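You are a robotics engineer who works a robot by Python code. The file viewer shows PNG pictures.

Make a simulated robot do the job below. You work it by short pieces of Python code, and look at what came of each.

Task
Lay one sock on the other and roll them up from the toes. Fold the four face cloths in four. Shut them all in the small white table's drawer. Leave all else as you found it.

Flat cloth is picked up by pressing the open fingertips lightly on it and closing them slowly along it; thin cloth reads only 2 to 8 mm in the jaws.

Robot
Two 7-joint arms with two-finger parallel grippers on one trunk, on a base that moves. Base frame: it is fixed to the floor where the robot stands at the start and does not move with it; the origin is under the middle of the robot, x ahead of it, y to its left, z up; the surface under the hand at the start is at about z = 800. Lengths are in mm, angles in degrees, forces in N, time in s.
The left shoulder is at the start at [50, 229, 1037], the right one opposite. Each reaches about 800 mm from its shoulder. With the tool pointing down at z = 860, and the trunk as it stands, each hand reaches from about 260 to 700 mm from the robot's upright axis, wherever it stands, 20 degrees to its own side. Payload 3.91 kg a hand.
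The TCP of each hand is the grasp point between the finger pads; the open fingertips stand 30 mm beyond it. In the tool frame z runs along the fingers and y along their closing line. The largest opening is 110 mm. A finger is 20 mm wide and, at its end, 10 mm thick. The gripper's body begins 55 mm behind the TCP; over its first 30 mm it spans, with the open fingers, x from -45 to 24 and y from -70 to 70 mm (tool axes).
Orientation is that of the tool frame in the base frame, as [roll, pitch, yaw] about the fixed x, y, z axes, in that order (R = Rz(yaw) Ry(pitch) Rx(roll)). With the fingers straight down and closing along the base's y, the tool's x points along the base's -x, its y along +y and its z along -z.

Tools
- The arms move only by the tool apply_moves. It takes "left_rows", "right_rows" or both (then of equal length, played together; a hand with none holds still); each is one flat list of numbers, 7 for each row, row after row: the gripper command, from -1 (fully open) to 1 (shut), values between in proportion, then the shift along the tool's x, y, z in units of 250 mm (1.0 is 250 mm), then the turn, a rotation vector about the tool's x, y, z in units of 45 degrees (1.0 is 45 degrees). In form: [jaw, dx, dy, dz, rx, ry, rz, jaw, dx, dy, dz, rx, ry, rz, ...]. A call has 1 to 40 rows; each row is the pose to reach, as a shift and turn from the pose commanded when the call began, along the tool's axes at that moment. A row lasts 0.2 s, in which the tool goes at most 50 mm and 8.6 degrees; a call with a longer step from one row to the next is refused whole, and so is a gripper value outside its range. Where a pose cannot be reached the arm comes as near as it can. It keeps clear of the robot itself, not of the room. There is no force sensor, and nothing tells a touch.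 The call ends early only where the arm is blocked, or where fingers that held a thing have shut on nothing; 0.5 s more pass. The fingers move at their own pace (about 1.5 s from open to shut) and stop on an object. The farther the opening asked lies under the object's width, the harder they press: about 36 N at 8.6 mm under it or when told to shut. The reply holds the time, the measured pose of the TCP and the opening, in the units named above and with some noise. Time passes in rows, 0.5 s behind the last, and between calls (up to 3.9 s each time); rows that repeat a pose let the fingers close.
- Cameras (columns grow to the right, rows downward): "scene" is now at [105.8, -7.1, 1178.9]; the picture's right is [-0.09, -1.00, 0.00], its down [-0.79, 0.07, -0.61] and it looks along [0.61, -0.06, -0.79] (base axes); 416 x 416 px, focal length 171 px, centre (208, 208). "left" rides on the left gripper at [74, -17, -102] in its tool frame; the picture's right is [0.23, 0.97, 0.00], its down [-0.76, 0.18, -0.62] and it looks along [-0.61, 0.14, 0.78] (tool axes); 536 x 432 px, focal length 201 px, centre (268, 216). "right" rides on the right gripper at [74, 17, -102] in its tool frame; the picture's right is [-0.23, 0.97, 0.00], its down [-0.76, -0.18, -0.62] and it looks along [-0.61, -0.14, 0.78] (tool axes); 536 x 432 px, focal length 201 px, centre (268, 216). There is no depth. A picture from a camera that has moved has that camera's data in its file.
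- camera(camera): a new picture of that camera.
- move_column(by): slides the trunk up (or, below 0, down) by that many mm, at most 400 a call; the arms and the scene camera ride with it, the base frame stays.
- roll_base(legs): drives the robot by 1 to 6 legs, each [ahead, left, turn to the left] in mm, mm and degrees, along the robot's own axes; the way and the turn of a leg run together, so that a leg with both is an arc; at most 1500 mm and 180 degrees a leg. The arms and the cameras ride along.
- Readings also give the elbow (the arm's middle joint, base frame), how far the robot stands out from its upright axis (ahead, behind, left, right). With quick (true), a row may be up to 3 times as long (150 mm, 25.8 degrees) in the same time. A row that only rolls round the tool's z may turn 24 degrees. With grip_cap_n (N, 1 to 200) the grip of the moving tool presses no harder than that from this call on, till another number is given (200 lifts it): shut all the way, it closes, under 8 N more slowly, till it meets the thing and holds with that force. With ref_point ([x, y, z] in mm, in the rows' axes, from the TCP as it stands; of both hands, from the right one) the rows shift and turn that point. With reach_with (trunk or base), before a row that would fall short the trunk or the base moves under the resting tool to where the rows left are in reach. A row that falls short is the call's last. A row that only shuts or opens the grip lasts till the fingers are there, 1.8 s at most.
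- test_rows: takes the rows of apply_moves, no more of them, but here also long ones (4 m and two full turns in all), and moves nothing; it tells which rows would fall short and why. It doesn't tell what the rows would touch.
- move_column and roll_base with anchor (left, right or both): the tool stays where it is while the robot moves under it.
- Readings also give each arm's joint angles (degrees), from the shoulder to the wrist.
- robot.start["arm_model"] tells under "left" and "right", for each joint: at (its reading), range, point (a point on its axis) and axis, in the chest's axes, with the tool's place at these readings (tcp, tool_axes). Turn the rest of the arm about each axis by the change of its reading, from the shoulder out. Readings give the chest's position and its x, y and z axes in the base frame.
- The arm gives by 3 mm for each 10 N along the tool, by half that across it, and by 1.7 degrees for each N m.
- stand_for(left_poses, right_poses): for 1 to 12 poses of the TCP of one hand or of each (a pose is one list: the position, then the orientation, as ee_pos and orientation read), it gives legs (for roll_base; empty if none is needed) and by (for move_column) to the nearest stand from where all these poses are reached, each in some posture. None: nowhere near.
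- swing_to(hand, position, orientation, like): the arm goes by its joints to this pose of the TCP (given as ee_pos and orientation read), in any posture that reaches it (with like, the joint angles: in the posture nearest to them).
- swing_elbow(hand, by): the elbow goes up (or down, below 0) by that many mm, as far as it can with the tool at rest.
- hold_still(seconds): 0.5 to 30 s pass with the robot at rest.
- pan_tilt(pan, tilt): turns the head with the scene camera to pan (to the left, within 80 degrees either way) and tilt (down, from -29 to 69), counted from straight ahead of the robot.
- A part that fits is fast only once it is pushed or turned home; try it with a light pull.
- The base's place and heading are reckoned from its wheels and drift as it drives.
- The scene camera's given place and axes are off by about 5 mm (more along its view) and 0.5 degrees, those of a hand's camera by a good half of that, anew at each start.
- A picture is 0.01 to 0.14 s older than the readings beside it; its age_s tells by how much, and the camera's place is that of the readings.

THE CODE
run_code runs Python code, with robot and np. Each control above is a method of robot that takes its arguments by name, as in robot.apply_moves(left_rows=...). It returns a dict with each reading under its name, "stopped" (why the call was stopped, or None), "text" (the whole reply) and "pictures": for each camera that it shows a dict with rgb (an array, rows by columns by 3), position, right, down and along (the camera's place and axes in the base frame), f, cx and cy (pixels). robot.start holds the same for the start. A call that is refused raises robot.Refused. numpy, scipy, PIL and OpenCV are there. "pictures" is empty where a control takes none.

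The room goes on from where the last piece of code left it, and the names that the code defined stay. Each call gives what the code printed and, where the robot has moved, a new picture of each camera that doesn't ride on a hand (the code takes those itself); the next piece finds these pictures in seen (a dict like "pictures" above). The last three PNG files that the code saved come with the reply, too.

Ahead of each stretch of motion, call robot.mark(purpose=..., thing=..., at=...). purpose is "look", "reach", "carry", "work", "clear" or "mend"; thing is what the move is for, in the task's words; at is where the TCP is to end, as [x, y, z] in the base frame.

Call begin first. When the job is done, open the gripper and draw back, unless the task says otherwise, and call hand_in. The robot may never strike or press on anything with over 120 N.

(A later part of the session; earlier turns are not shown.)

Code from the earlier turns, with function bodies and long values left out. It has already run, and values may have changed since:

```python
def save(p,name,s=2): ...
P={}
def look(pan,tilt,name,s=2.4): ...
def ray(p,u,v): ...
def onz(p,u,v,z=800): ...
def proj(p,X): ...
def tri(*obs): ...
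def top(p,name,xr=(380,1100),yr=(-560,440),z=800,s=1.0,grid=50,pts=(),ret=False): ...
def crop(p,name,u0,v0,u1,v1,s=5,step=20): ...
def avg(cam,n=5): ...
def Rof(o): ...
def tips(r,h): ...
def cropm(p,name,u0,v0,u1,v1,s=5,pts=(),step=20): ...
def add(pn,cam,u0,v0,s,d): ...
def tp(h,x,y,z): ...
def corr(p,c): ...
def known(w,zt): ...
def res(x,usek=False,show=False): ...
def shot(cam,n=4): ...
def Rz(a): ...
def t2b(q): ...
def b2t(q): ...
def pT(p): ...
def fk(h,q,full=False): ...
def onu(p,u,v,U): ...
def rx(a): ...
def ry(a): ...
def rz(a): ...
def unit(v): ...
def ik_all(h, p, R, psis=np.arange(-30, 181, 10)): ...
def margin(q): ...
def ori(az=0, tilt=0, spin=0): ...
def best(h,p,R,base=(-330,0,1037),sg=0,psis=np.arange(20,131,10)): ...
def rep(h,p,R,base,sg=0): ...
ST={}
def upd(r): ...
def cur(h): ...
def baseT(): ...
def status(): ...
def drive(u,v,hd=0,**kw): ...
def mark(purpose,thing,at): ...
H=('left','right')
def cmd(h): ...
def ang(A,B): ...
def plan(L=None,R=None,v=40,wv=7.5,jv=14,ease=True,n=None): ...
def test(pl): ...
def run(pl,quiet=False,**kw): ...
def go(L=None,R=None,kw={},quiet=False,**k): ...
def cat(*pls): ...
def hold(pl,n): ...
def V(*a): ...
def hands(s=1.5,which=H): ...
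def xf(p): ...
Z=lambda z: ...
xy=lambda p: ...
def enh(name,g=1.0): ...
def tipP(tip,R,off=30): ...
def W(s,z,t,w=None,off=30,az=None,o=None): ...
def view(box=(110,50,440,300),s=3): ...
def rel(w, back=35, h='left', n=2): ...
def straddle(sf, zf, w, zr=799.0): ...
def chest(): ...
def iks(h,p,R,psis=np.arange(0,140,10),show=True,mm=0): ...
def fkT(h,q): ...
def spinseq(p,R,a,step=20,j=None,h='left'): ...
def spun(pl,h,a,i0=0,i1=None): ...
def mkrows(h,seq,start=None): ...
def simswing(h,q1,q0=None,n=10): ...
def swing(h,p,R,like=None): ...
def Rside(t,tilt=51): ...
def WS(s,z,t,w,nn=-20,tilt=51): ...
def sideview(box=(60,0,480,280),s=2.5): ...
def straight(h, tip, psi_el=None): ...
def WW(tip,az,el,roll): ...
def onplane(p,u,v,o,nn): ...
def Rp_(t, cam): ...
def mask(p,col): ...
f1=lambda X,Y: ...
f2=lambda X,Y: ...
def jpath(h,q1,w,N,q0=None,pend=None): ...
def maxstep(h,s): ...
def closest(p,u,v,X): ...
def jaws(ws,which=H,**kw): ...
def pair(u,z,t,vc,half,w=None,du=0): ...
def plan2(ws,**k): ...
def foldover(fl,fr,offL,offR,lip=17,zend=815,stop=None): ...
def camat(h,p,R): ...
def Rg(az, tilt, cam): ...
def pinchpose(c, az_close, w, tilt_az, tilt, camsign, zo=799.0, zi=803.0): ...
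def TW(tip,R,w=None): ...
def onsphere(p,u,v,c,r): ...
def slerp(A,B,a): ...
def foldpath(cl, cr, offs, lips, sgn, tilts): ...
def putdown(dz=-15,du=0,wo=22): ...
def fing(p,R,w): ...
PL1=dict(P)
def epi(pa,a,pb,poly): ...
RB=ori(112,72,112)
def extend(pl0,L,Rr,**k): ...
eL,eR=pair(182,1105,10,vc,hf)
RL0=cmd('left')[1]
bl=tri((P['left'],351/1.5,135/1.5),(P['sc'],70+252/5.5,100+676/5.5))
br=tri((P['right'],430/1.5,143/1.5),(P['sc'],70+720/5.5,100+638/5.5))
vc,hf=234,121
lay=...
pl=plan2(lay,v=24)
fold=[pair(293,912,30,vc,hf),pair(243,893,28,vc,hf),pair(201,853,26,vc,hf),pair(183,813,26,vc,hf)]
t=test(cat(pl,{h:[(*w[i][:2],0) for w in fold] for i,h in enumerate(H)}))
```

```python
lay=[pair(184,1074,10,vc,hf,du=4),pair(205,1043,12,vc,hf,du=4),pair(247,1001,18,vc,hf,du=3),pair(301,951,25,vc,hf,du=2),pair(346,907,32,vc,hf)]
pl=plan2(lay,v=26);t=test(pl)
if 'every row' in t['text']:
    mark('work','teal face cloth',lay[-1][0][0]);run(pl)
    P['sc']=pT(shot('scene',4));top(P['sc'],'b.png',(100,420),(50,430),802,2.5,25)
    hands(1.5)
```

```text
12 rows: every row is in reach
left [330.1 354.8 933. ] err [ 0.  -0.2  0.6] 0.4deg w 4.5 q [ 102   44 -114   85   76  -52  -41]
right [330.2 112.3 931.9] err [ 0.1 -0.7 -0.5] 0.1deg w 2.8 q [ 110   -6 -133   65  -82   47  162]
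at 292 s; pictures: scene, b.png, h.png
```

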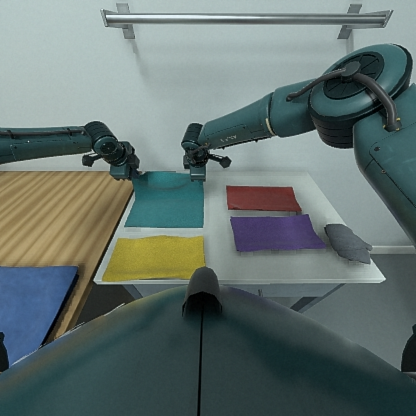

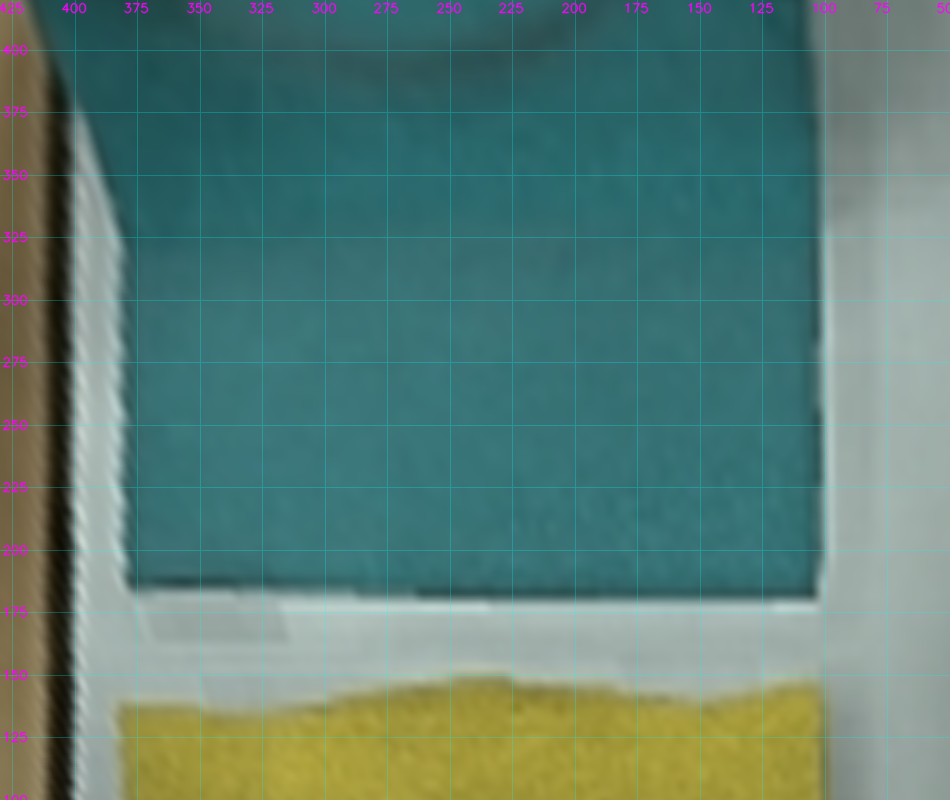

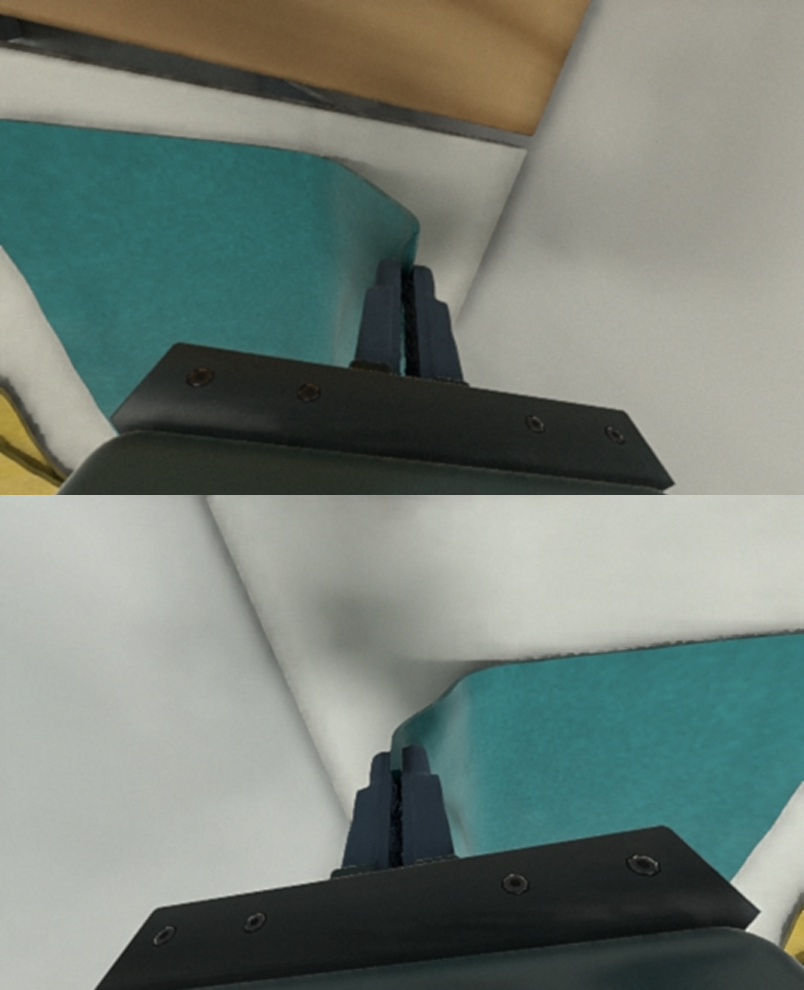

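```python
el=onz(P['left'],10/1.5,121/1.5,803);er=onz(P['right'],790/1.5,(632-495)/1.5,803);print(el,er)
ws=foldpath(V(186,el[1],0),V(181,er[1],0),(22,12),(23,21),-1,(30,28,26,26))
print([ (w[-1][0]+30*w[-1][1][:,2]) for w in ws.values()])
pl=plan(ws['left'],ws['right'],v=[30,28,24,16]);t=test(pl)
if 'every row' in t['text']:
    mark('work','teal face cloth',ws['left'][-1][0]);run(pl);hands(1.5)
    P['sc']=pT(shot('scene',4));top(P['sc'],'b.png',(100,420),(50,430),804,2.5,25)
```

```text
[208.8 381.8 803. ] [214.  96. 803.]
[array([210. , 359.8, 828. ]), array([203., 108., 828.])]
9 rows: every row is in reach
left [195.9 359.  855.1] err [-1.  -0.9  0.1] 0.2deg w 4.5 q [ 101   58 -122  113   60  -54  -22]
right [189.2 108.7 855. ] err [-0.7  0.7  0. ] 0.1deg w 2.8 q [  61   11  -74   96 -144   95  164]
at 296 s; pictures: scene, h.png, b.png
```

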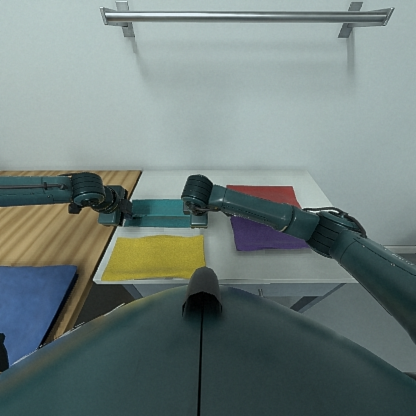

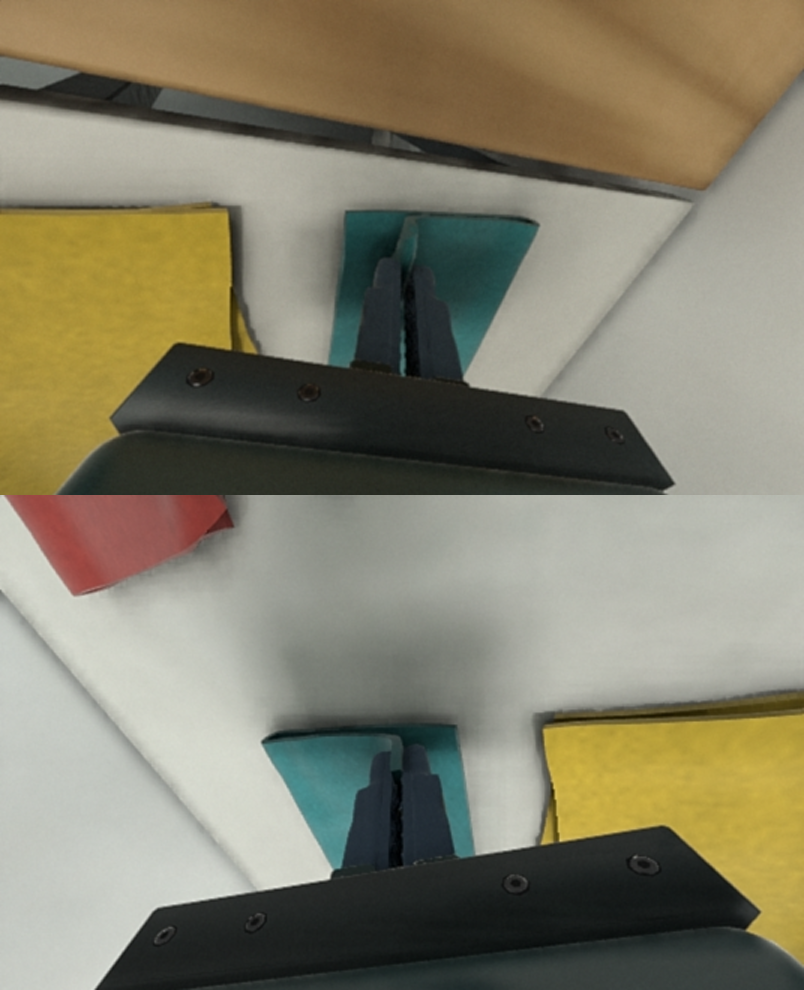

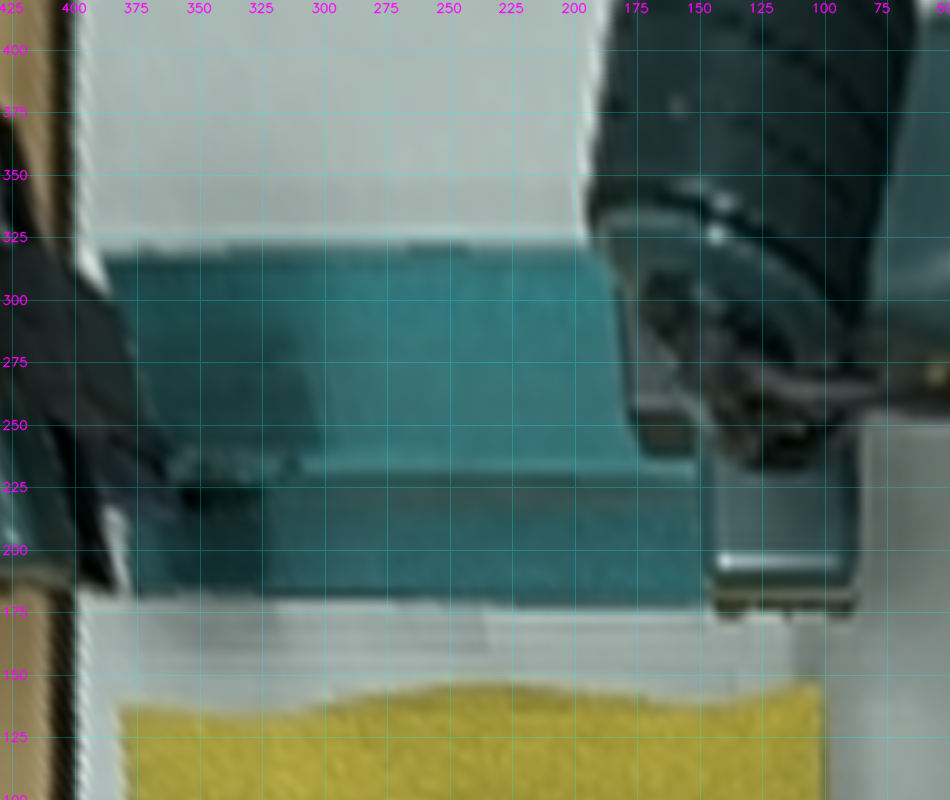

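```python
status()
cl=onz(P['left'],345/1.5,211/1.5,803);cr=onz(P['right'],457/1.5,230/1.5,803);print(cl,cr)
du=float(np.clip((cl[0]+23-209+cr[0]+21-202)/2,-8,4));print(du)
pl=putdown(du=du);t=test(pl)
if 'every row' in t['text']:
    mark('clear','teal face cloth',pl['left'][-1][0]);run(pl)
    hands(1.5);status()
```

```text
left [195.9 359.  855.1] z [0.44, -0.0, -0.9] w 4.5 q [ 101   58 -122  113   60  -54  -22] elb [ -64.  573. 1144.]
right [189.2 108.7 855. ] z [0.44, -0.0, -0.9] w 2.8 q [  61   11  -74   96 -144   95  164] elb [  28. -177.  975.]
t 295.6 base (array([-294.6,   90.8]), np.float64(-0.29999999999999893)) chest 1120.3 stopped None
[183.8 381.5 803. ] [183.3  97.8 803. ]
0.03802974769384093
7 rows: every row is in reach
left [193.2 359.3 867.2] err [-0.4 -0.5 -0.1] 0.1deg w 22.4 q [ 102   59 -121  114   62  -56  -23]
right [186.5 107.6 867.3] err [-0.1 -0.3  0. ] 0.1deg w 22.1 q [  62   11  -73   97 -143   97  164]
left [193.2 359.3 867.2] z [0.44, -0.0, -0.9] w 22.4 q [ 102   59 -121  114   62  -56  -23] elb [ -69.  576. 1147.]
right [186.5 107.6 867.3] z [0.44, -0.0, -0.9] w 22.1 q [  62   11  -73   97 -143   97  164] elb [  29. -178.  979.]
t 297.4 base (array([-294.6,   90.8]), np.float64(-0.29999999999999893)) chest 1120.3 stopped None
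at 297 s; pictures: scene, h.png
```

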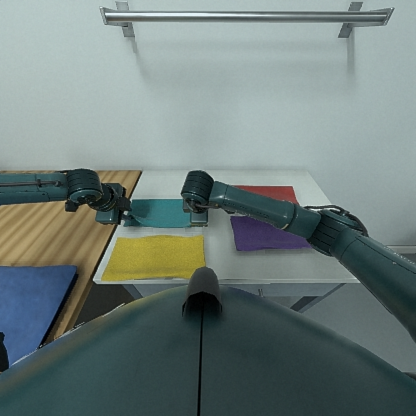

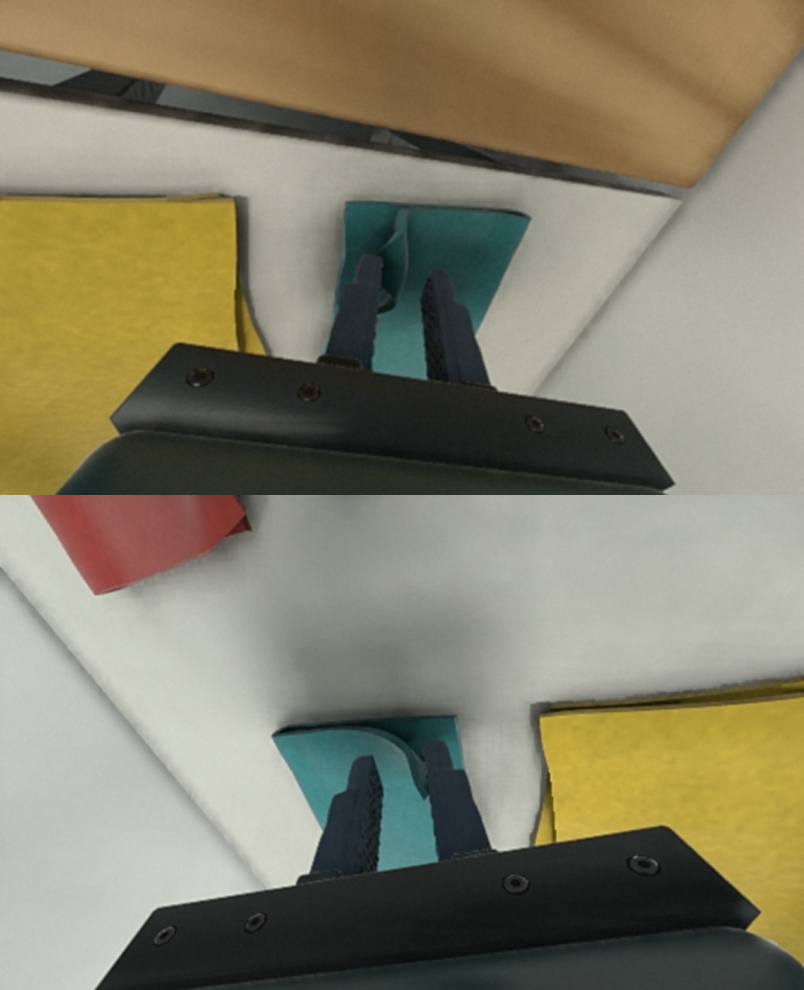

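```python
pL,pR=cmd('left')[0],cmd('right')[0]
pl=plan([(pL+V(-24,0,6),None,26),(V(150,352,925),Rp_(14,1),40)],[(pR+V(-24,0,6),None,26),(V(150,95,925),Rp_(20,-1),40)],v=[16,30]);t=test(pl)
if 'every row' in t['text']:
    run(pl);hands(1.5)
    P['sc']=pT(shot('scene',4));top(P['sc'],'b.png',(-30,440),(-430,430),806,1.2,50)
```

```text
5 rows: every row is in reach
left [149.  351.7 925.7] err [-1.  -0.3  0.7] 0.1deg w 40.3 q [ 110   61 -116  118   82  -70  -32]
right [149.7  94.9 925.6] err [-0.3 -0.1  0.6] 0.2deg w 39.5 q [  64   11  -67  105 -132  109  167]
at 299 s; pictures: scene, h.png, b.png
```

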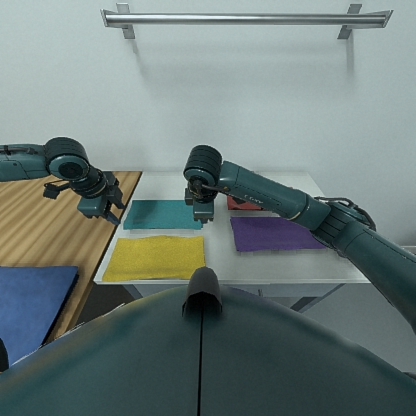

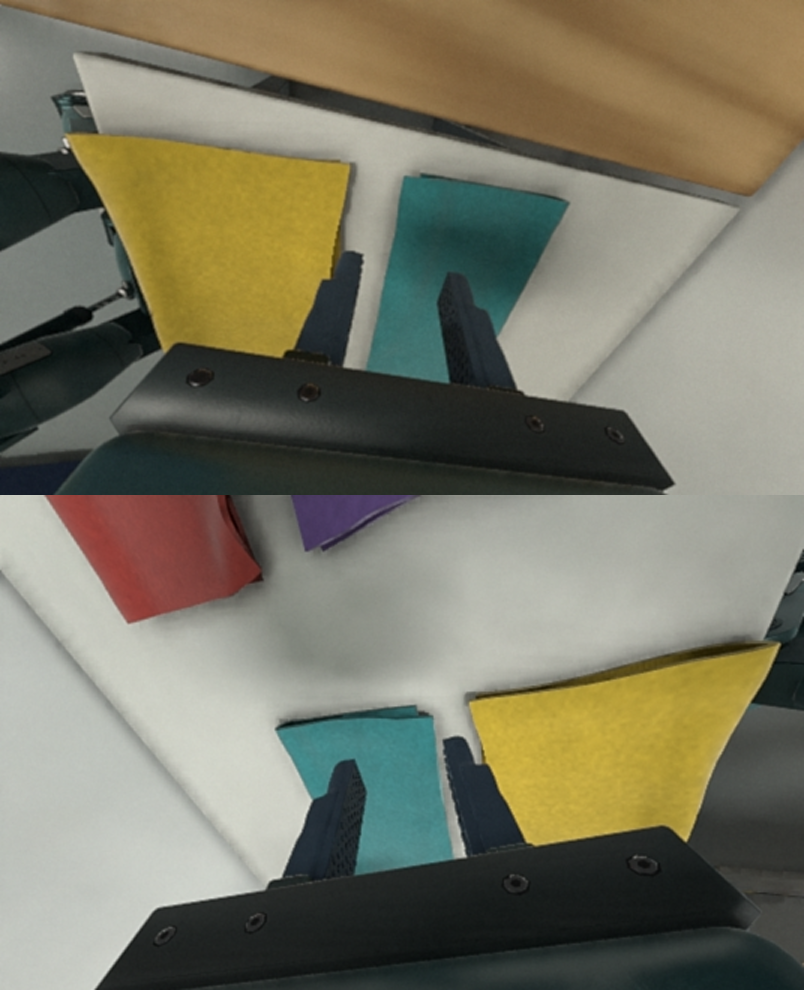

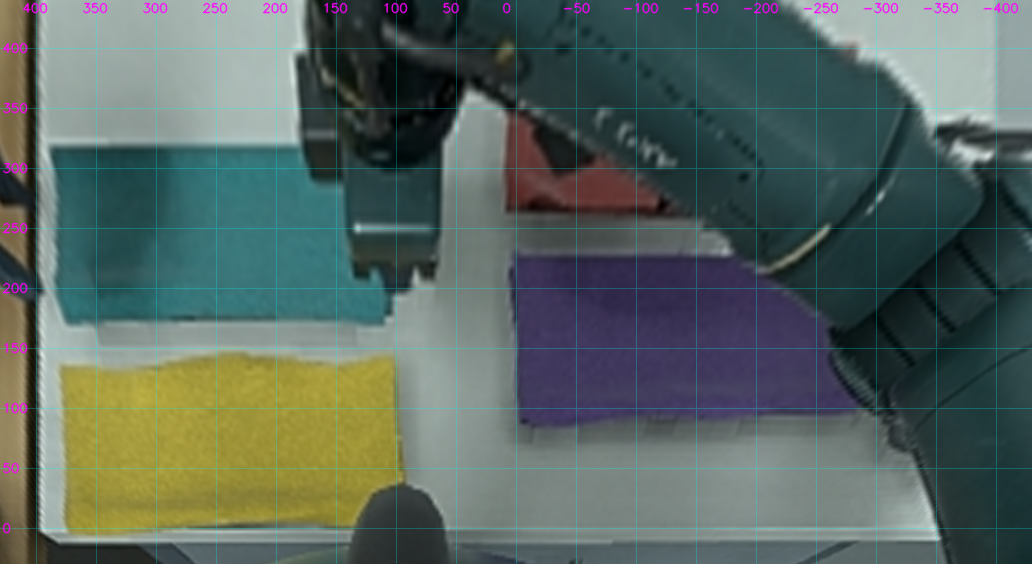

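```python
print(ST['text'])
print({k:v for k,v in robot.start.items() if 'chest' in k})
am=robot.start['arm_model']['left'];print(am)
save(PL1['left'],'a.png',2);save(PL1['right'],'b.png',2)
print(PL1['left']['position'],PL1['right']['position'])
```

```text
Traceback (most recent call last):
  File "code136", line 1, in <module>
    print(ST['text'])
          ~~^^^^^^^^
KeyError: 'text'
at 299 s; pictures: none, as the robot has not moved
```

```python
print({k:v for k,v in ST.items()})
print({k:v for k,v in robot.start.items() if 'chest' in k})
am=robot.start['arm_model']['left'];print(am)
save(PL1['left'],'a.png',2);save(PL1['right'],'b.png',2)
print(PL1['left']['position'],PL1['right']['position'])
```

```text
{'stopped': None, 't': 299.0, 'left_ee_pos': [586.1, 308.2, 925.7], 'left_orientation': [166.1, 0.1, 100.7], 'left_width': 40.3, 'left_joint angles': [109.8, 60.6, -116.3, 118.1, 82.4, -70.0, -31.6], 'left_elbow': [317.0, 490.9, 1171.9], 'right_ee_pos': [634.5, 56.0, 925.6], 'right_orientation': [-160.0, 0.0, -79.5], 'right_width': 39.5, 'right_joint angles': [64.4, 11.4, -66.8, 104.8, -132.4, 108.7, 166.7], 'right_elbow': [574.9, -236.9, 998.1], 'trunk travel left (down, up)': [-343.0, 160.0], 'robot x, y, heading': [198.7, -30.5, 10.4], 'stands out': [480.0, 300.0, 560.0, 330.0], 'chest position': [199.6, -30.0, 1123.7], 'chest axes': [[0.9831, 0.1829, 0.0], [-0.1829, 0.9831, 0.0], [0.0, 0.0, 1.0]], 'head pan, tilt': [-0.1, 45.0], "left joints allow a turn about the tool's z of": [140.0, -200.0], "right joints allow a turn about the tool's z of": [10.0, -350.0], 'right hand out of reach, approached as far as the arm can': 'row 1'}
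{'chest position': [0.1, -0.1, 1036.4], 'chest axes': [[1.0, 0.0, 0.0], [0.0, 1.0, 0.0], [0.0, 0.0, 1.0]]}
{'at': [81.97, 27.38, -76.43, 73.62, 80.4, -97.14, 45.13], 'range': [[-66.0, 170.0], [-23.0, 147.0], [-147.0, 147.0], [2.0, 144.0], [-164.0, 164.0], [-115.0, 115.0], [-172.0, 172.0]], 'point': [[50.0, 164.6, 0.0], [50.0, 229.0, 0.0], [131.8, 271.8, -11.5], [332.1, 354.3, -35.1], [413.9, 300.9, -26.1], [557.5, 158.4, 0.0], [557.6, 158.2, -55.0]], 'axis': [[0.0, -1.0, 0.0], [0.1397, 0.0, 0.9902], [-0.8793, -0.4598, 0.124], [-0.029, -0.2084, -0.9776], [-0.704, 0.6986, -0.128], [-0.7045, -0.7097, 0.0016], [-0.0016, 0.0038, 1.0]], 'slides': [False, False, False, False, False, False, False], 'tcp': [557.8, 157.7, -190.0], 'tool_axes': [[-1.0, -0.0059, -0.0016], [-0.0059, 1.0, -0.0038], [0.0016, -0.0038, -1.0]]}
[   3.4  429.2 1045.9] [   5.1   40.7 1040.6]
at 299 s; pictures: a.png, b.png
```

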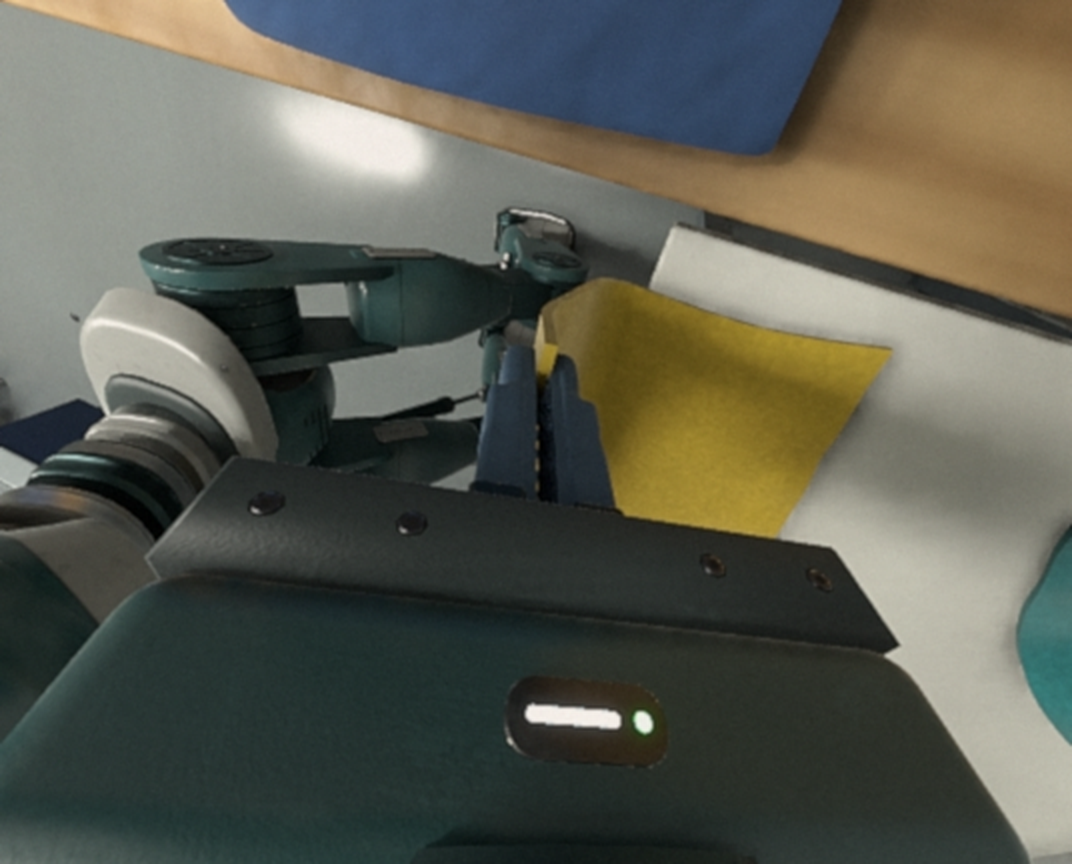

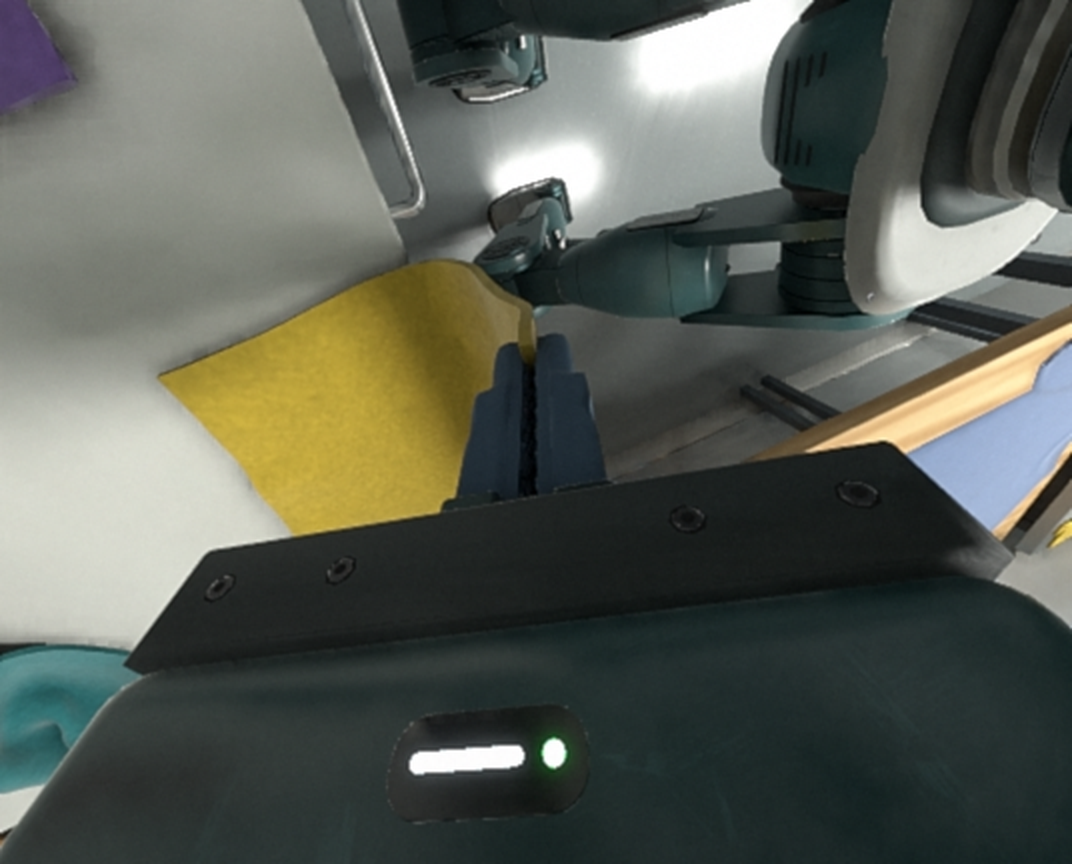

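```python
def onv(p,a,b,v):
    o,d=ray(p,a,b);return o+d*(v-o[1])/d[1]
Lc,Rc=PL1['left'],PL1['right']
b0=V(-294.6,90.8,0)
print('pelvis',tri((Lc,333/2,397/2),(Rc,762/2,130/2))[0]-b0,onv(Lc,333/2,397/2,110)-b0)
print('belt',tri((Lc,277/2,440/2),(Rc,858/2,160/2)),onv(Lc,277/2,440/2,90.8)-b0)
print('vent',tri((Lc,322/2,412/2),(Rc,795/2,155/2)))
print('thigh plate',tri((Lc,398/2,252/2),(Rc,668/2,217/2))[0]-b0,tri((Lc,398/2,252/2),(Rc,668/2,217/2))[1])
print('belt corner',tri((Lc,226/2,370/2),(Rc,870/2,297/2))[0]-b0)
print('hip axis',onv(Lc,215/2,250/2,90.8+190)-b0,'knee',onv(Lc,555/2,262/2,90.8+180)-b0)
print('handle',onz(Rc,412/2,210/2,691),onz(Rc,360/2,10/2,691))
```

```text
pelvis [-18.3   8.5 707.8] [ -9.9  19.2 720.5]
belt (array([-289.6,  115.5,  814.1]), [1.4, 1.4]) [-19.    0.  796.9]
vent (array([-292.6,  113.7,  755.8]), [2.9, 2.9])
thigh plate [-91.1 121.  464. ] [4.8, 4.8]
belt corner [ -5.5 114.8 837.6]
hip axis [-52.2 190.  788.6] knee [153.4 180.  450.3]
handle [-13.6  75.7 691. ] [-27.6 -27.6 691. ]
at 299 s; pictures: none, as the robot has not moved
```

```python
R=ori(0,6,0);tip=V(330,-136,885)
iks('right',tipP(V(335,-136,806),R),R,[60,80,100])
pl=plan(R=[TW(tip,R,54)],v=40)
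pl2=extend(pl,None,[TW((335,-136,806),R,54)],v=20)
t=test(cat(pl,pl2))
if 'every row' in t['text']:
    mark('reach','red face cloth',[335,-136,836]);run(pl)
    P['right']=pT(shot('right',4));save(P['right'],'a.png',1.8)
    top(P['right'],'b.png',(230,450),(-320,50),807,2.7,25)
```

```text
60 [ 66  22 -57  52  56 -88  23] [  29. -238. 1016.]
60 [  66   22  -57   52 -124   88 -157] [  29. -238. 1016.]
80 [ 75  25 -79  52  74 -80  27] [  36. -252. 1053.]
80 [  75   25  -79   52 -106   80 -153] [  36. -252. 1053.]
100 [  85   25 -101   52   91  -71   28] [  43. -252. 1093.]
100 [  85   25 -101   52  -89   71 -152] [  43. -252. 1093.]
31 rows: right hand would fall short: row 6, 7, 8, 9, 10, 11, 12, 13, 14, 15, 26, 27, 28, 29, 30, 31 (row 6: joint 6, 7 at its end (1 is at the shoulder); short by 20.0 mm and 7.0 degrees; another posture of the arm reaches the last pose; with reach_with the robot looks for a place from which the rows are in reach)
at 299 s; pictures: scene
```

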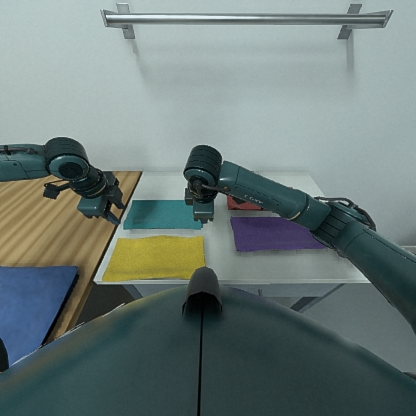

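```python
R=ori(0,6,180);tip=V(325,-134,895)
pl=plan(R=[TW(tip,R,54)],v=40)
pl2=extend(pl,None,[TW((335,-136,806),R,54)],v=20)
t=test(cat(pl,pl2))
if 'every row' in t['text']:
    mark('reach','red face cloth',[335,-136,836]);run(pl)
    P['right']=pT(shot('right',4));save(P['right'],'a.png',1.8)
    top(P['right'],'b.png',(230,450),(-320,50),807,2.7,25)
    P['sc']=pT(shot('scene',4));top(P['sc'],'c.png',(-30,440),(-430,430),806,1.2,50)
```

```text
31 rows: every row is in reach
right [ 320.9 -134.3  925.1] err [-0.9 -0.3  0.3] 0.2deg w 53.5 q [  79   28  -70   61 -108   93   30]
at 302 s; pictures: scene, a.png, b.png, c.png
```

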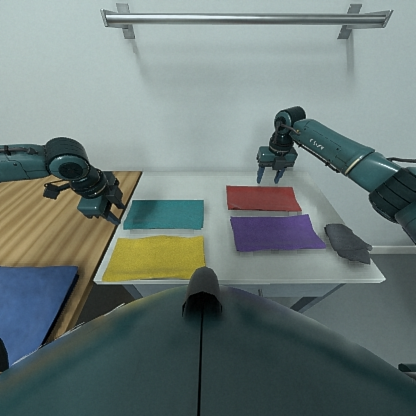

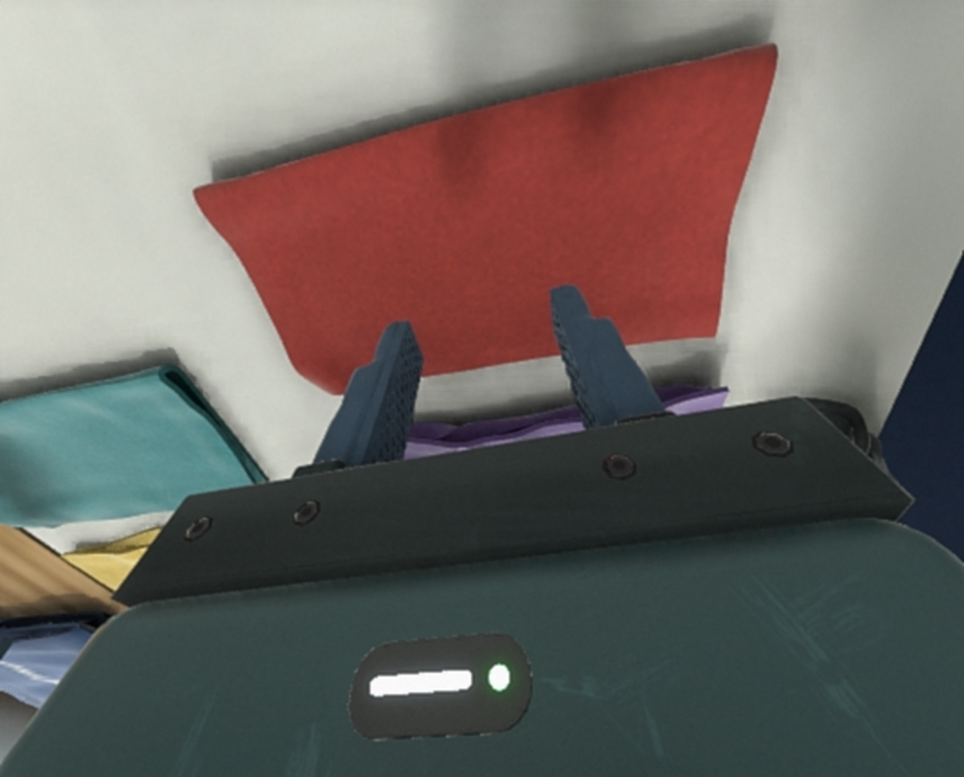

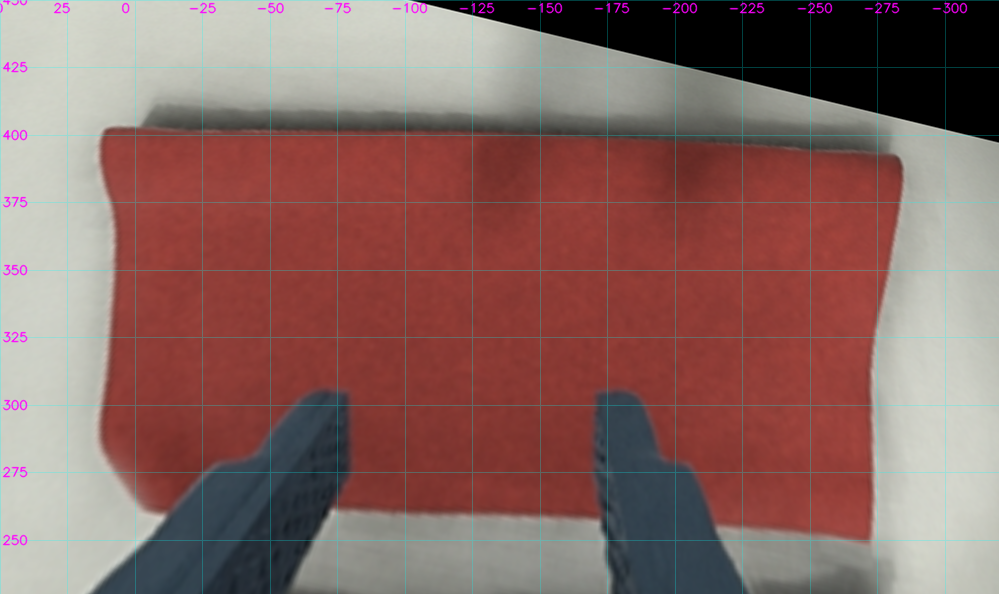

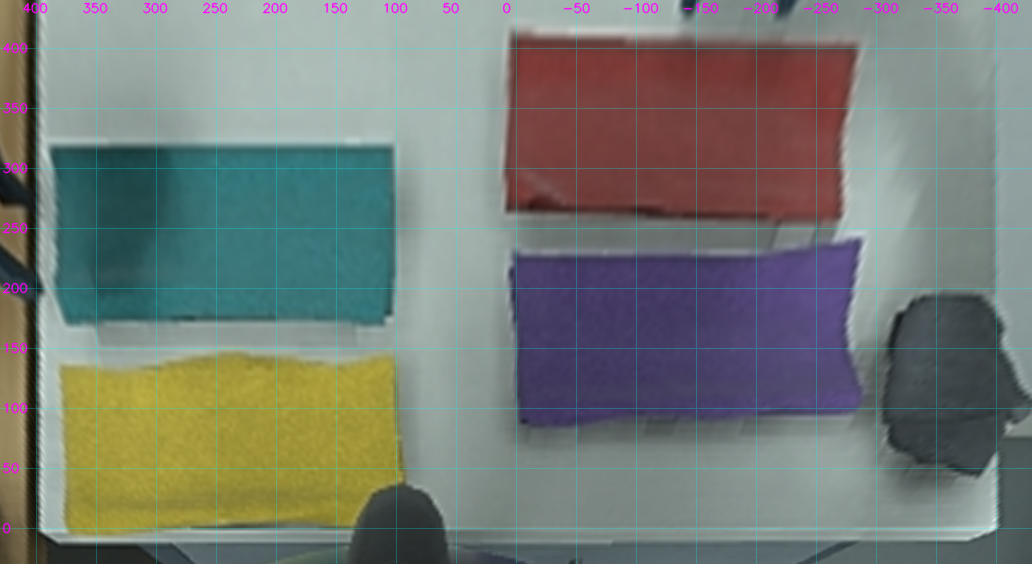

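```python
R=ori(-2,4,178);c=V(328,-133,805.3)
pl=plan(R=[TW(c+Z(22),R,54),TW(c,R,54)],v=[30,11]);t=test(pl)
if 'every row' in t['text']:
    run(pl);P['right']=pT(shot('right',4));save(P['right'],'a.png',1.8)
```

```text
6 rows: every row is in reach
right [ 325.2 -133.5  840. ] err [-0.7 -0.6  4.8] 0.2deg w 53.5 q [  73   24  -72   52 -110   85   28]
at 304 s; pictures: scene, a.png
```

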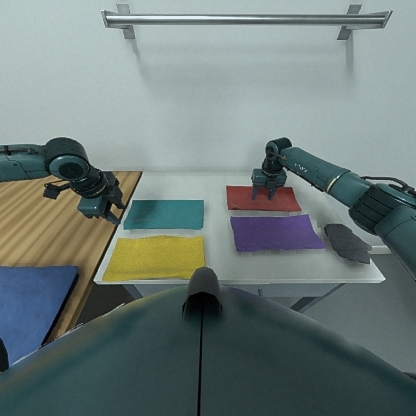

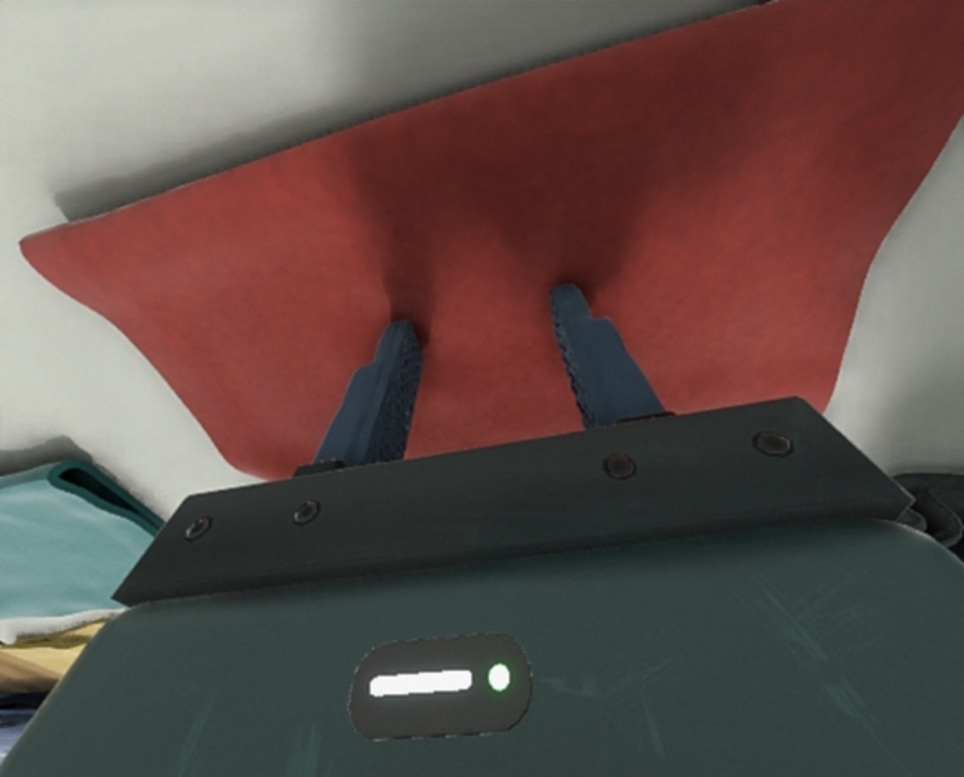

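```python
p,R=cmd('right');p0=p+Z(1.8)
mark('work','red face cloth',p0)
run({'right':[(p0,R,w) for w in(47,40,33)]})
P['right']=pT(shot('right',4));save(P['right'],'a.png',1.8)
P['sc']=pT(shot('scene',4));crop(P['sc'],'b.png',215,165,315,225,9,10);enh('b.png',.3)
```

```text
right [ 325.7 -133.6  840.3] err [-0.2 -0.7  3.3] 0.2deg w 32.5 q [  73   24  -72   52 -110   85   28]
at 305 s; pictures: scene, a.png, b.png
```

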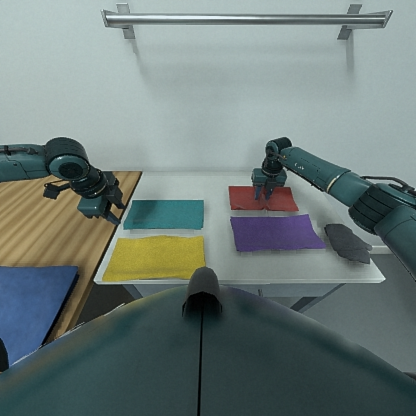

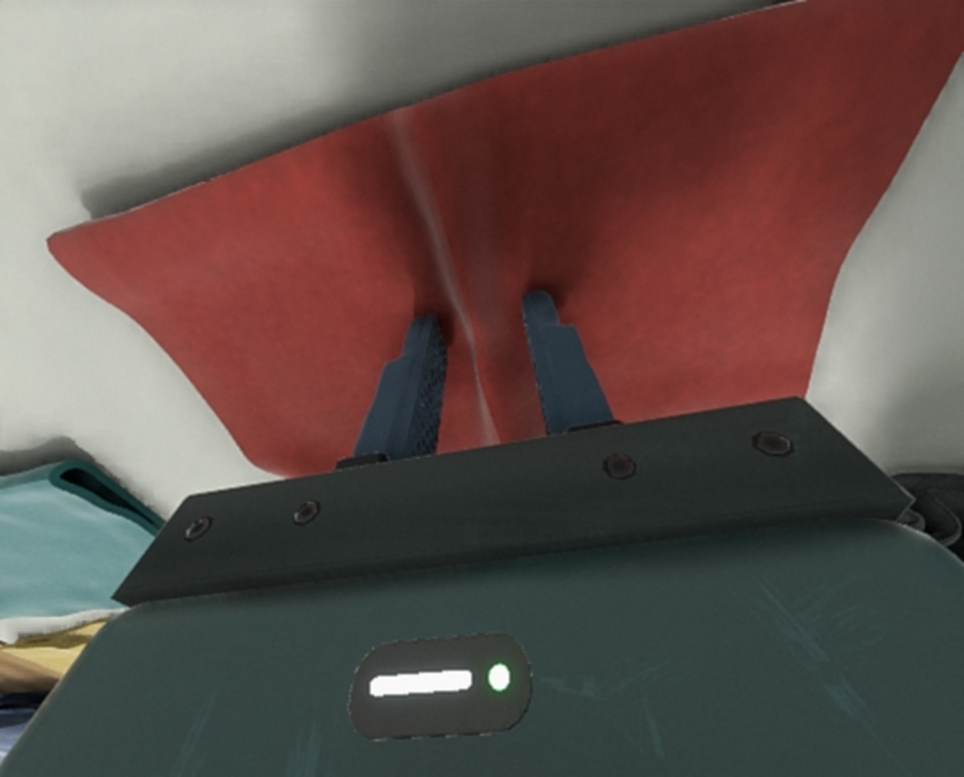

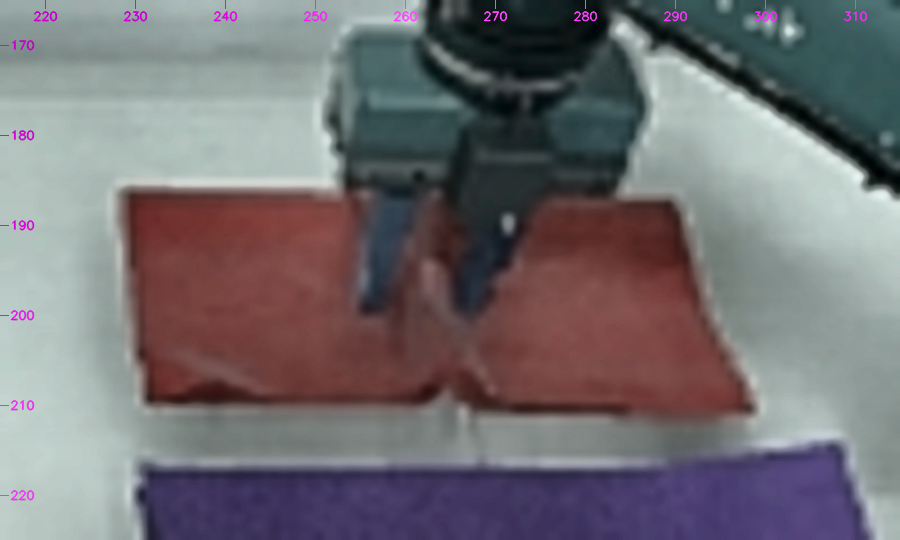

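```python
run({'right':[(p0,R,w) for w in(26,19,12,0,0)]})
P['right']=pT(shot('right',4));save(P['right'],'a.png',1.8)
P['sc']=pT(shot('scene',4));crop(P['sc'],'b.png',215,165,315,225,9,10);enh('b.png',.3)
```

```text
right [ 325.3 -132.7  841. ] err [-0.6  0.2  4. ] 0.2deg w 8.4 q [  73   24  -72   53 -111   85   28]
at 307 s; pictures: scene, a.png, b.png
```

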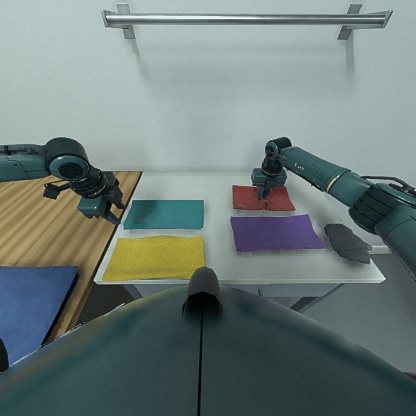

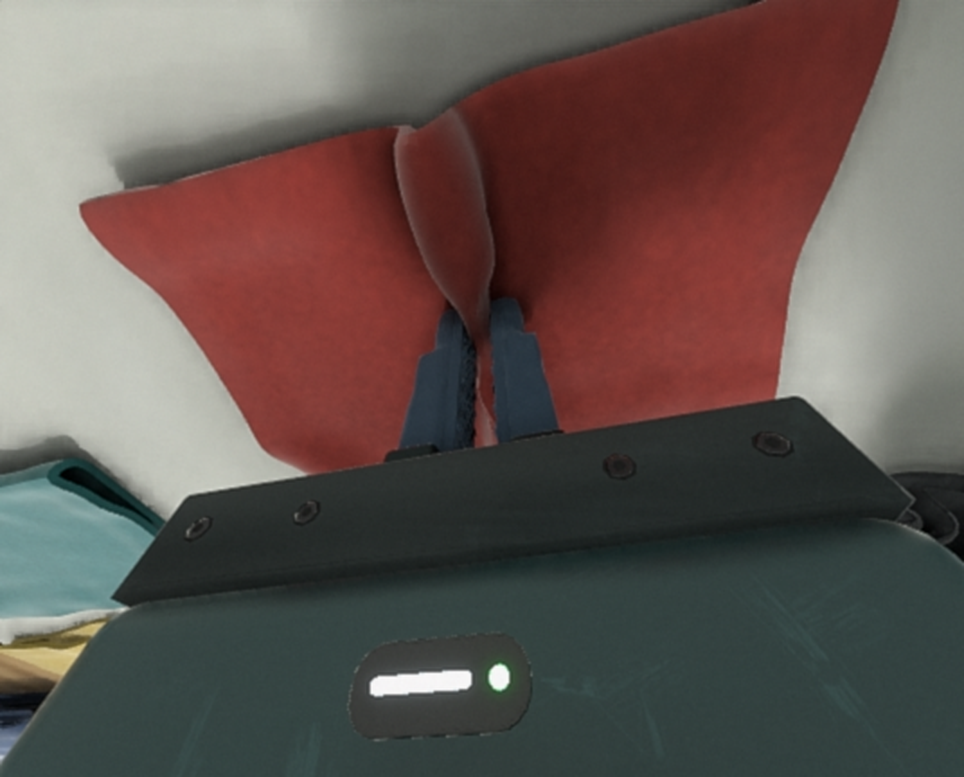

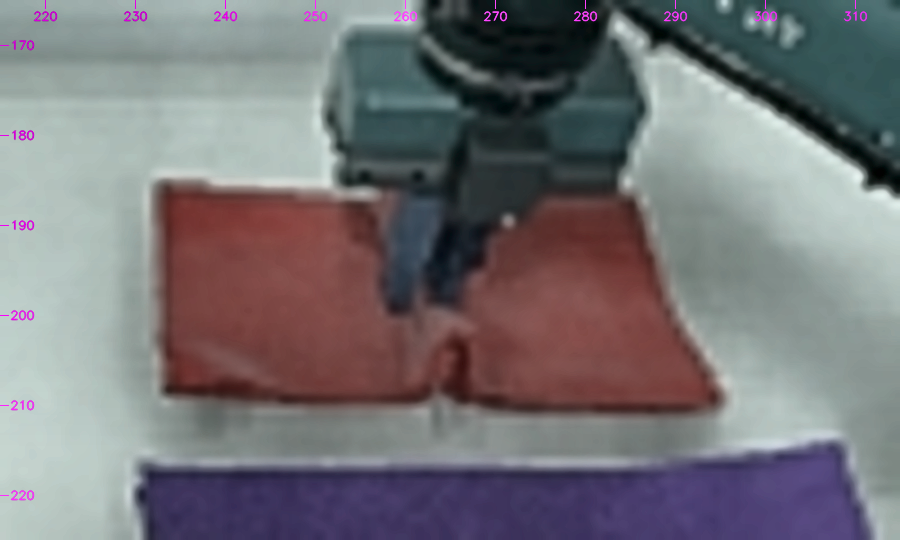

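```python
pl=plan(R=[TW((328,-133,880),R),TW((315,-133,950),R),TW((270,-120,985),R)],v=[24,30,32]);t=test(pl)
if 'every row' in t['text']:
    run(pl)
    P['right']=pT(shot('right',2));save(P['right'],'a.png',1.8)
    P['sc']=pT(shot('scene',2));crop(P['sc'],'b.png',225,120,335,225,8,10);enh('b.png',.3)
```

```text
9 rows: every row is in reach
right [ 267.6 -120.2 1015.6] err [-0.3 -0.3  0.7] 0.4deg w 8.1 q [ 88  33 -71  76 -99 105  42]
at 311 s; pictures: scene, a.png, b.png
```

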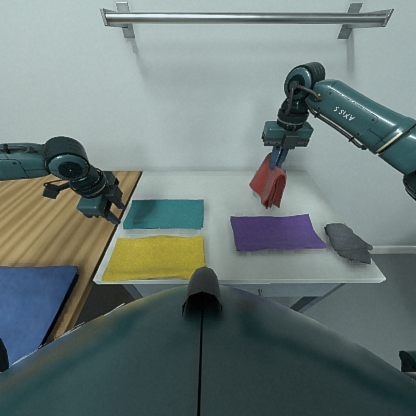

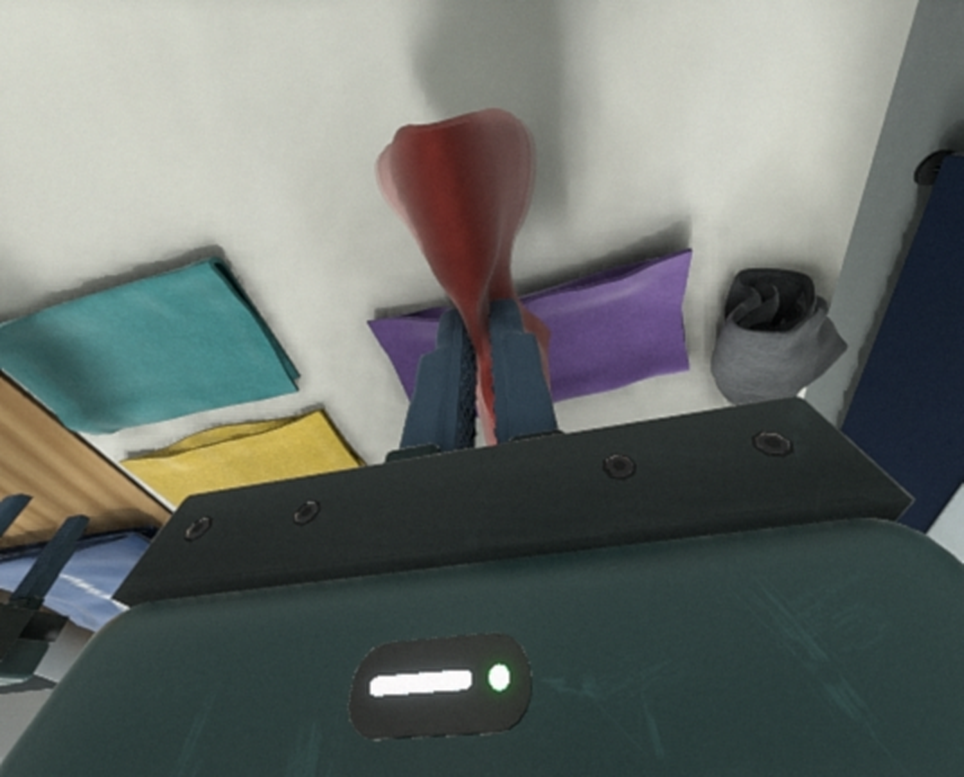

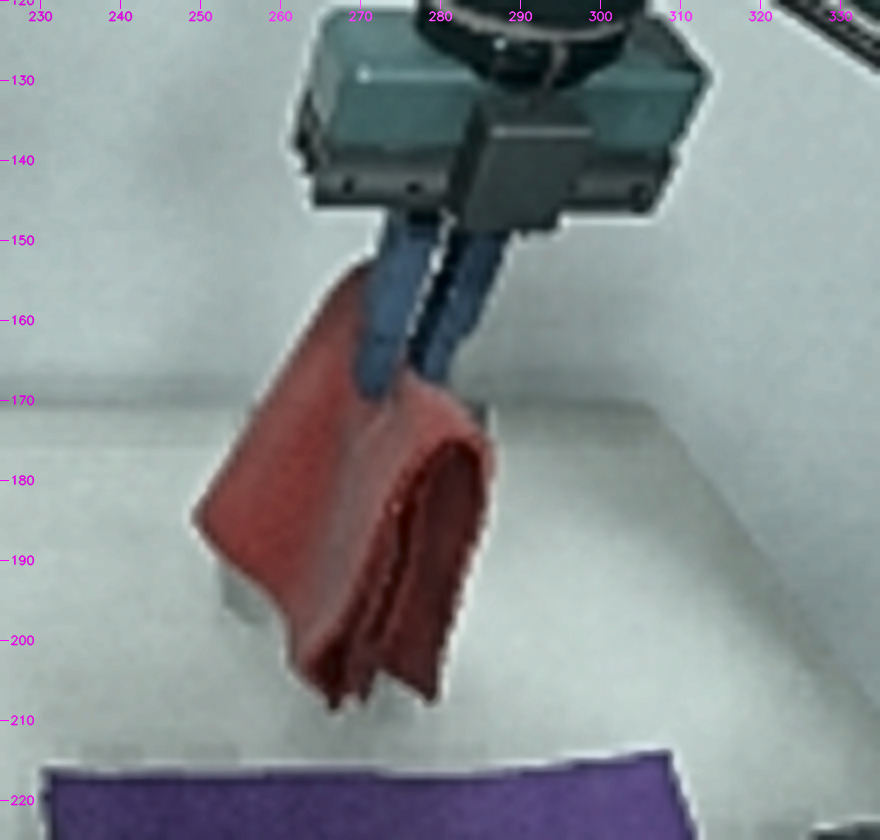

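```python
top(Lc,'a.png',(-1600,300),(-900,900),0,.5,100,pts=[V(-294,91,0),V(-560,30,0)])
top(Rc,'b.png',(-1600,300),(-900,900),0,.5,100,pts=[V(-294,91,0),V(-560,30,0)])
print(b2t(V(0,0,0)))
```

```text
[-484.2  157.6    0. ]
at 311 s; pictures: a.png, b.png
```

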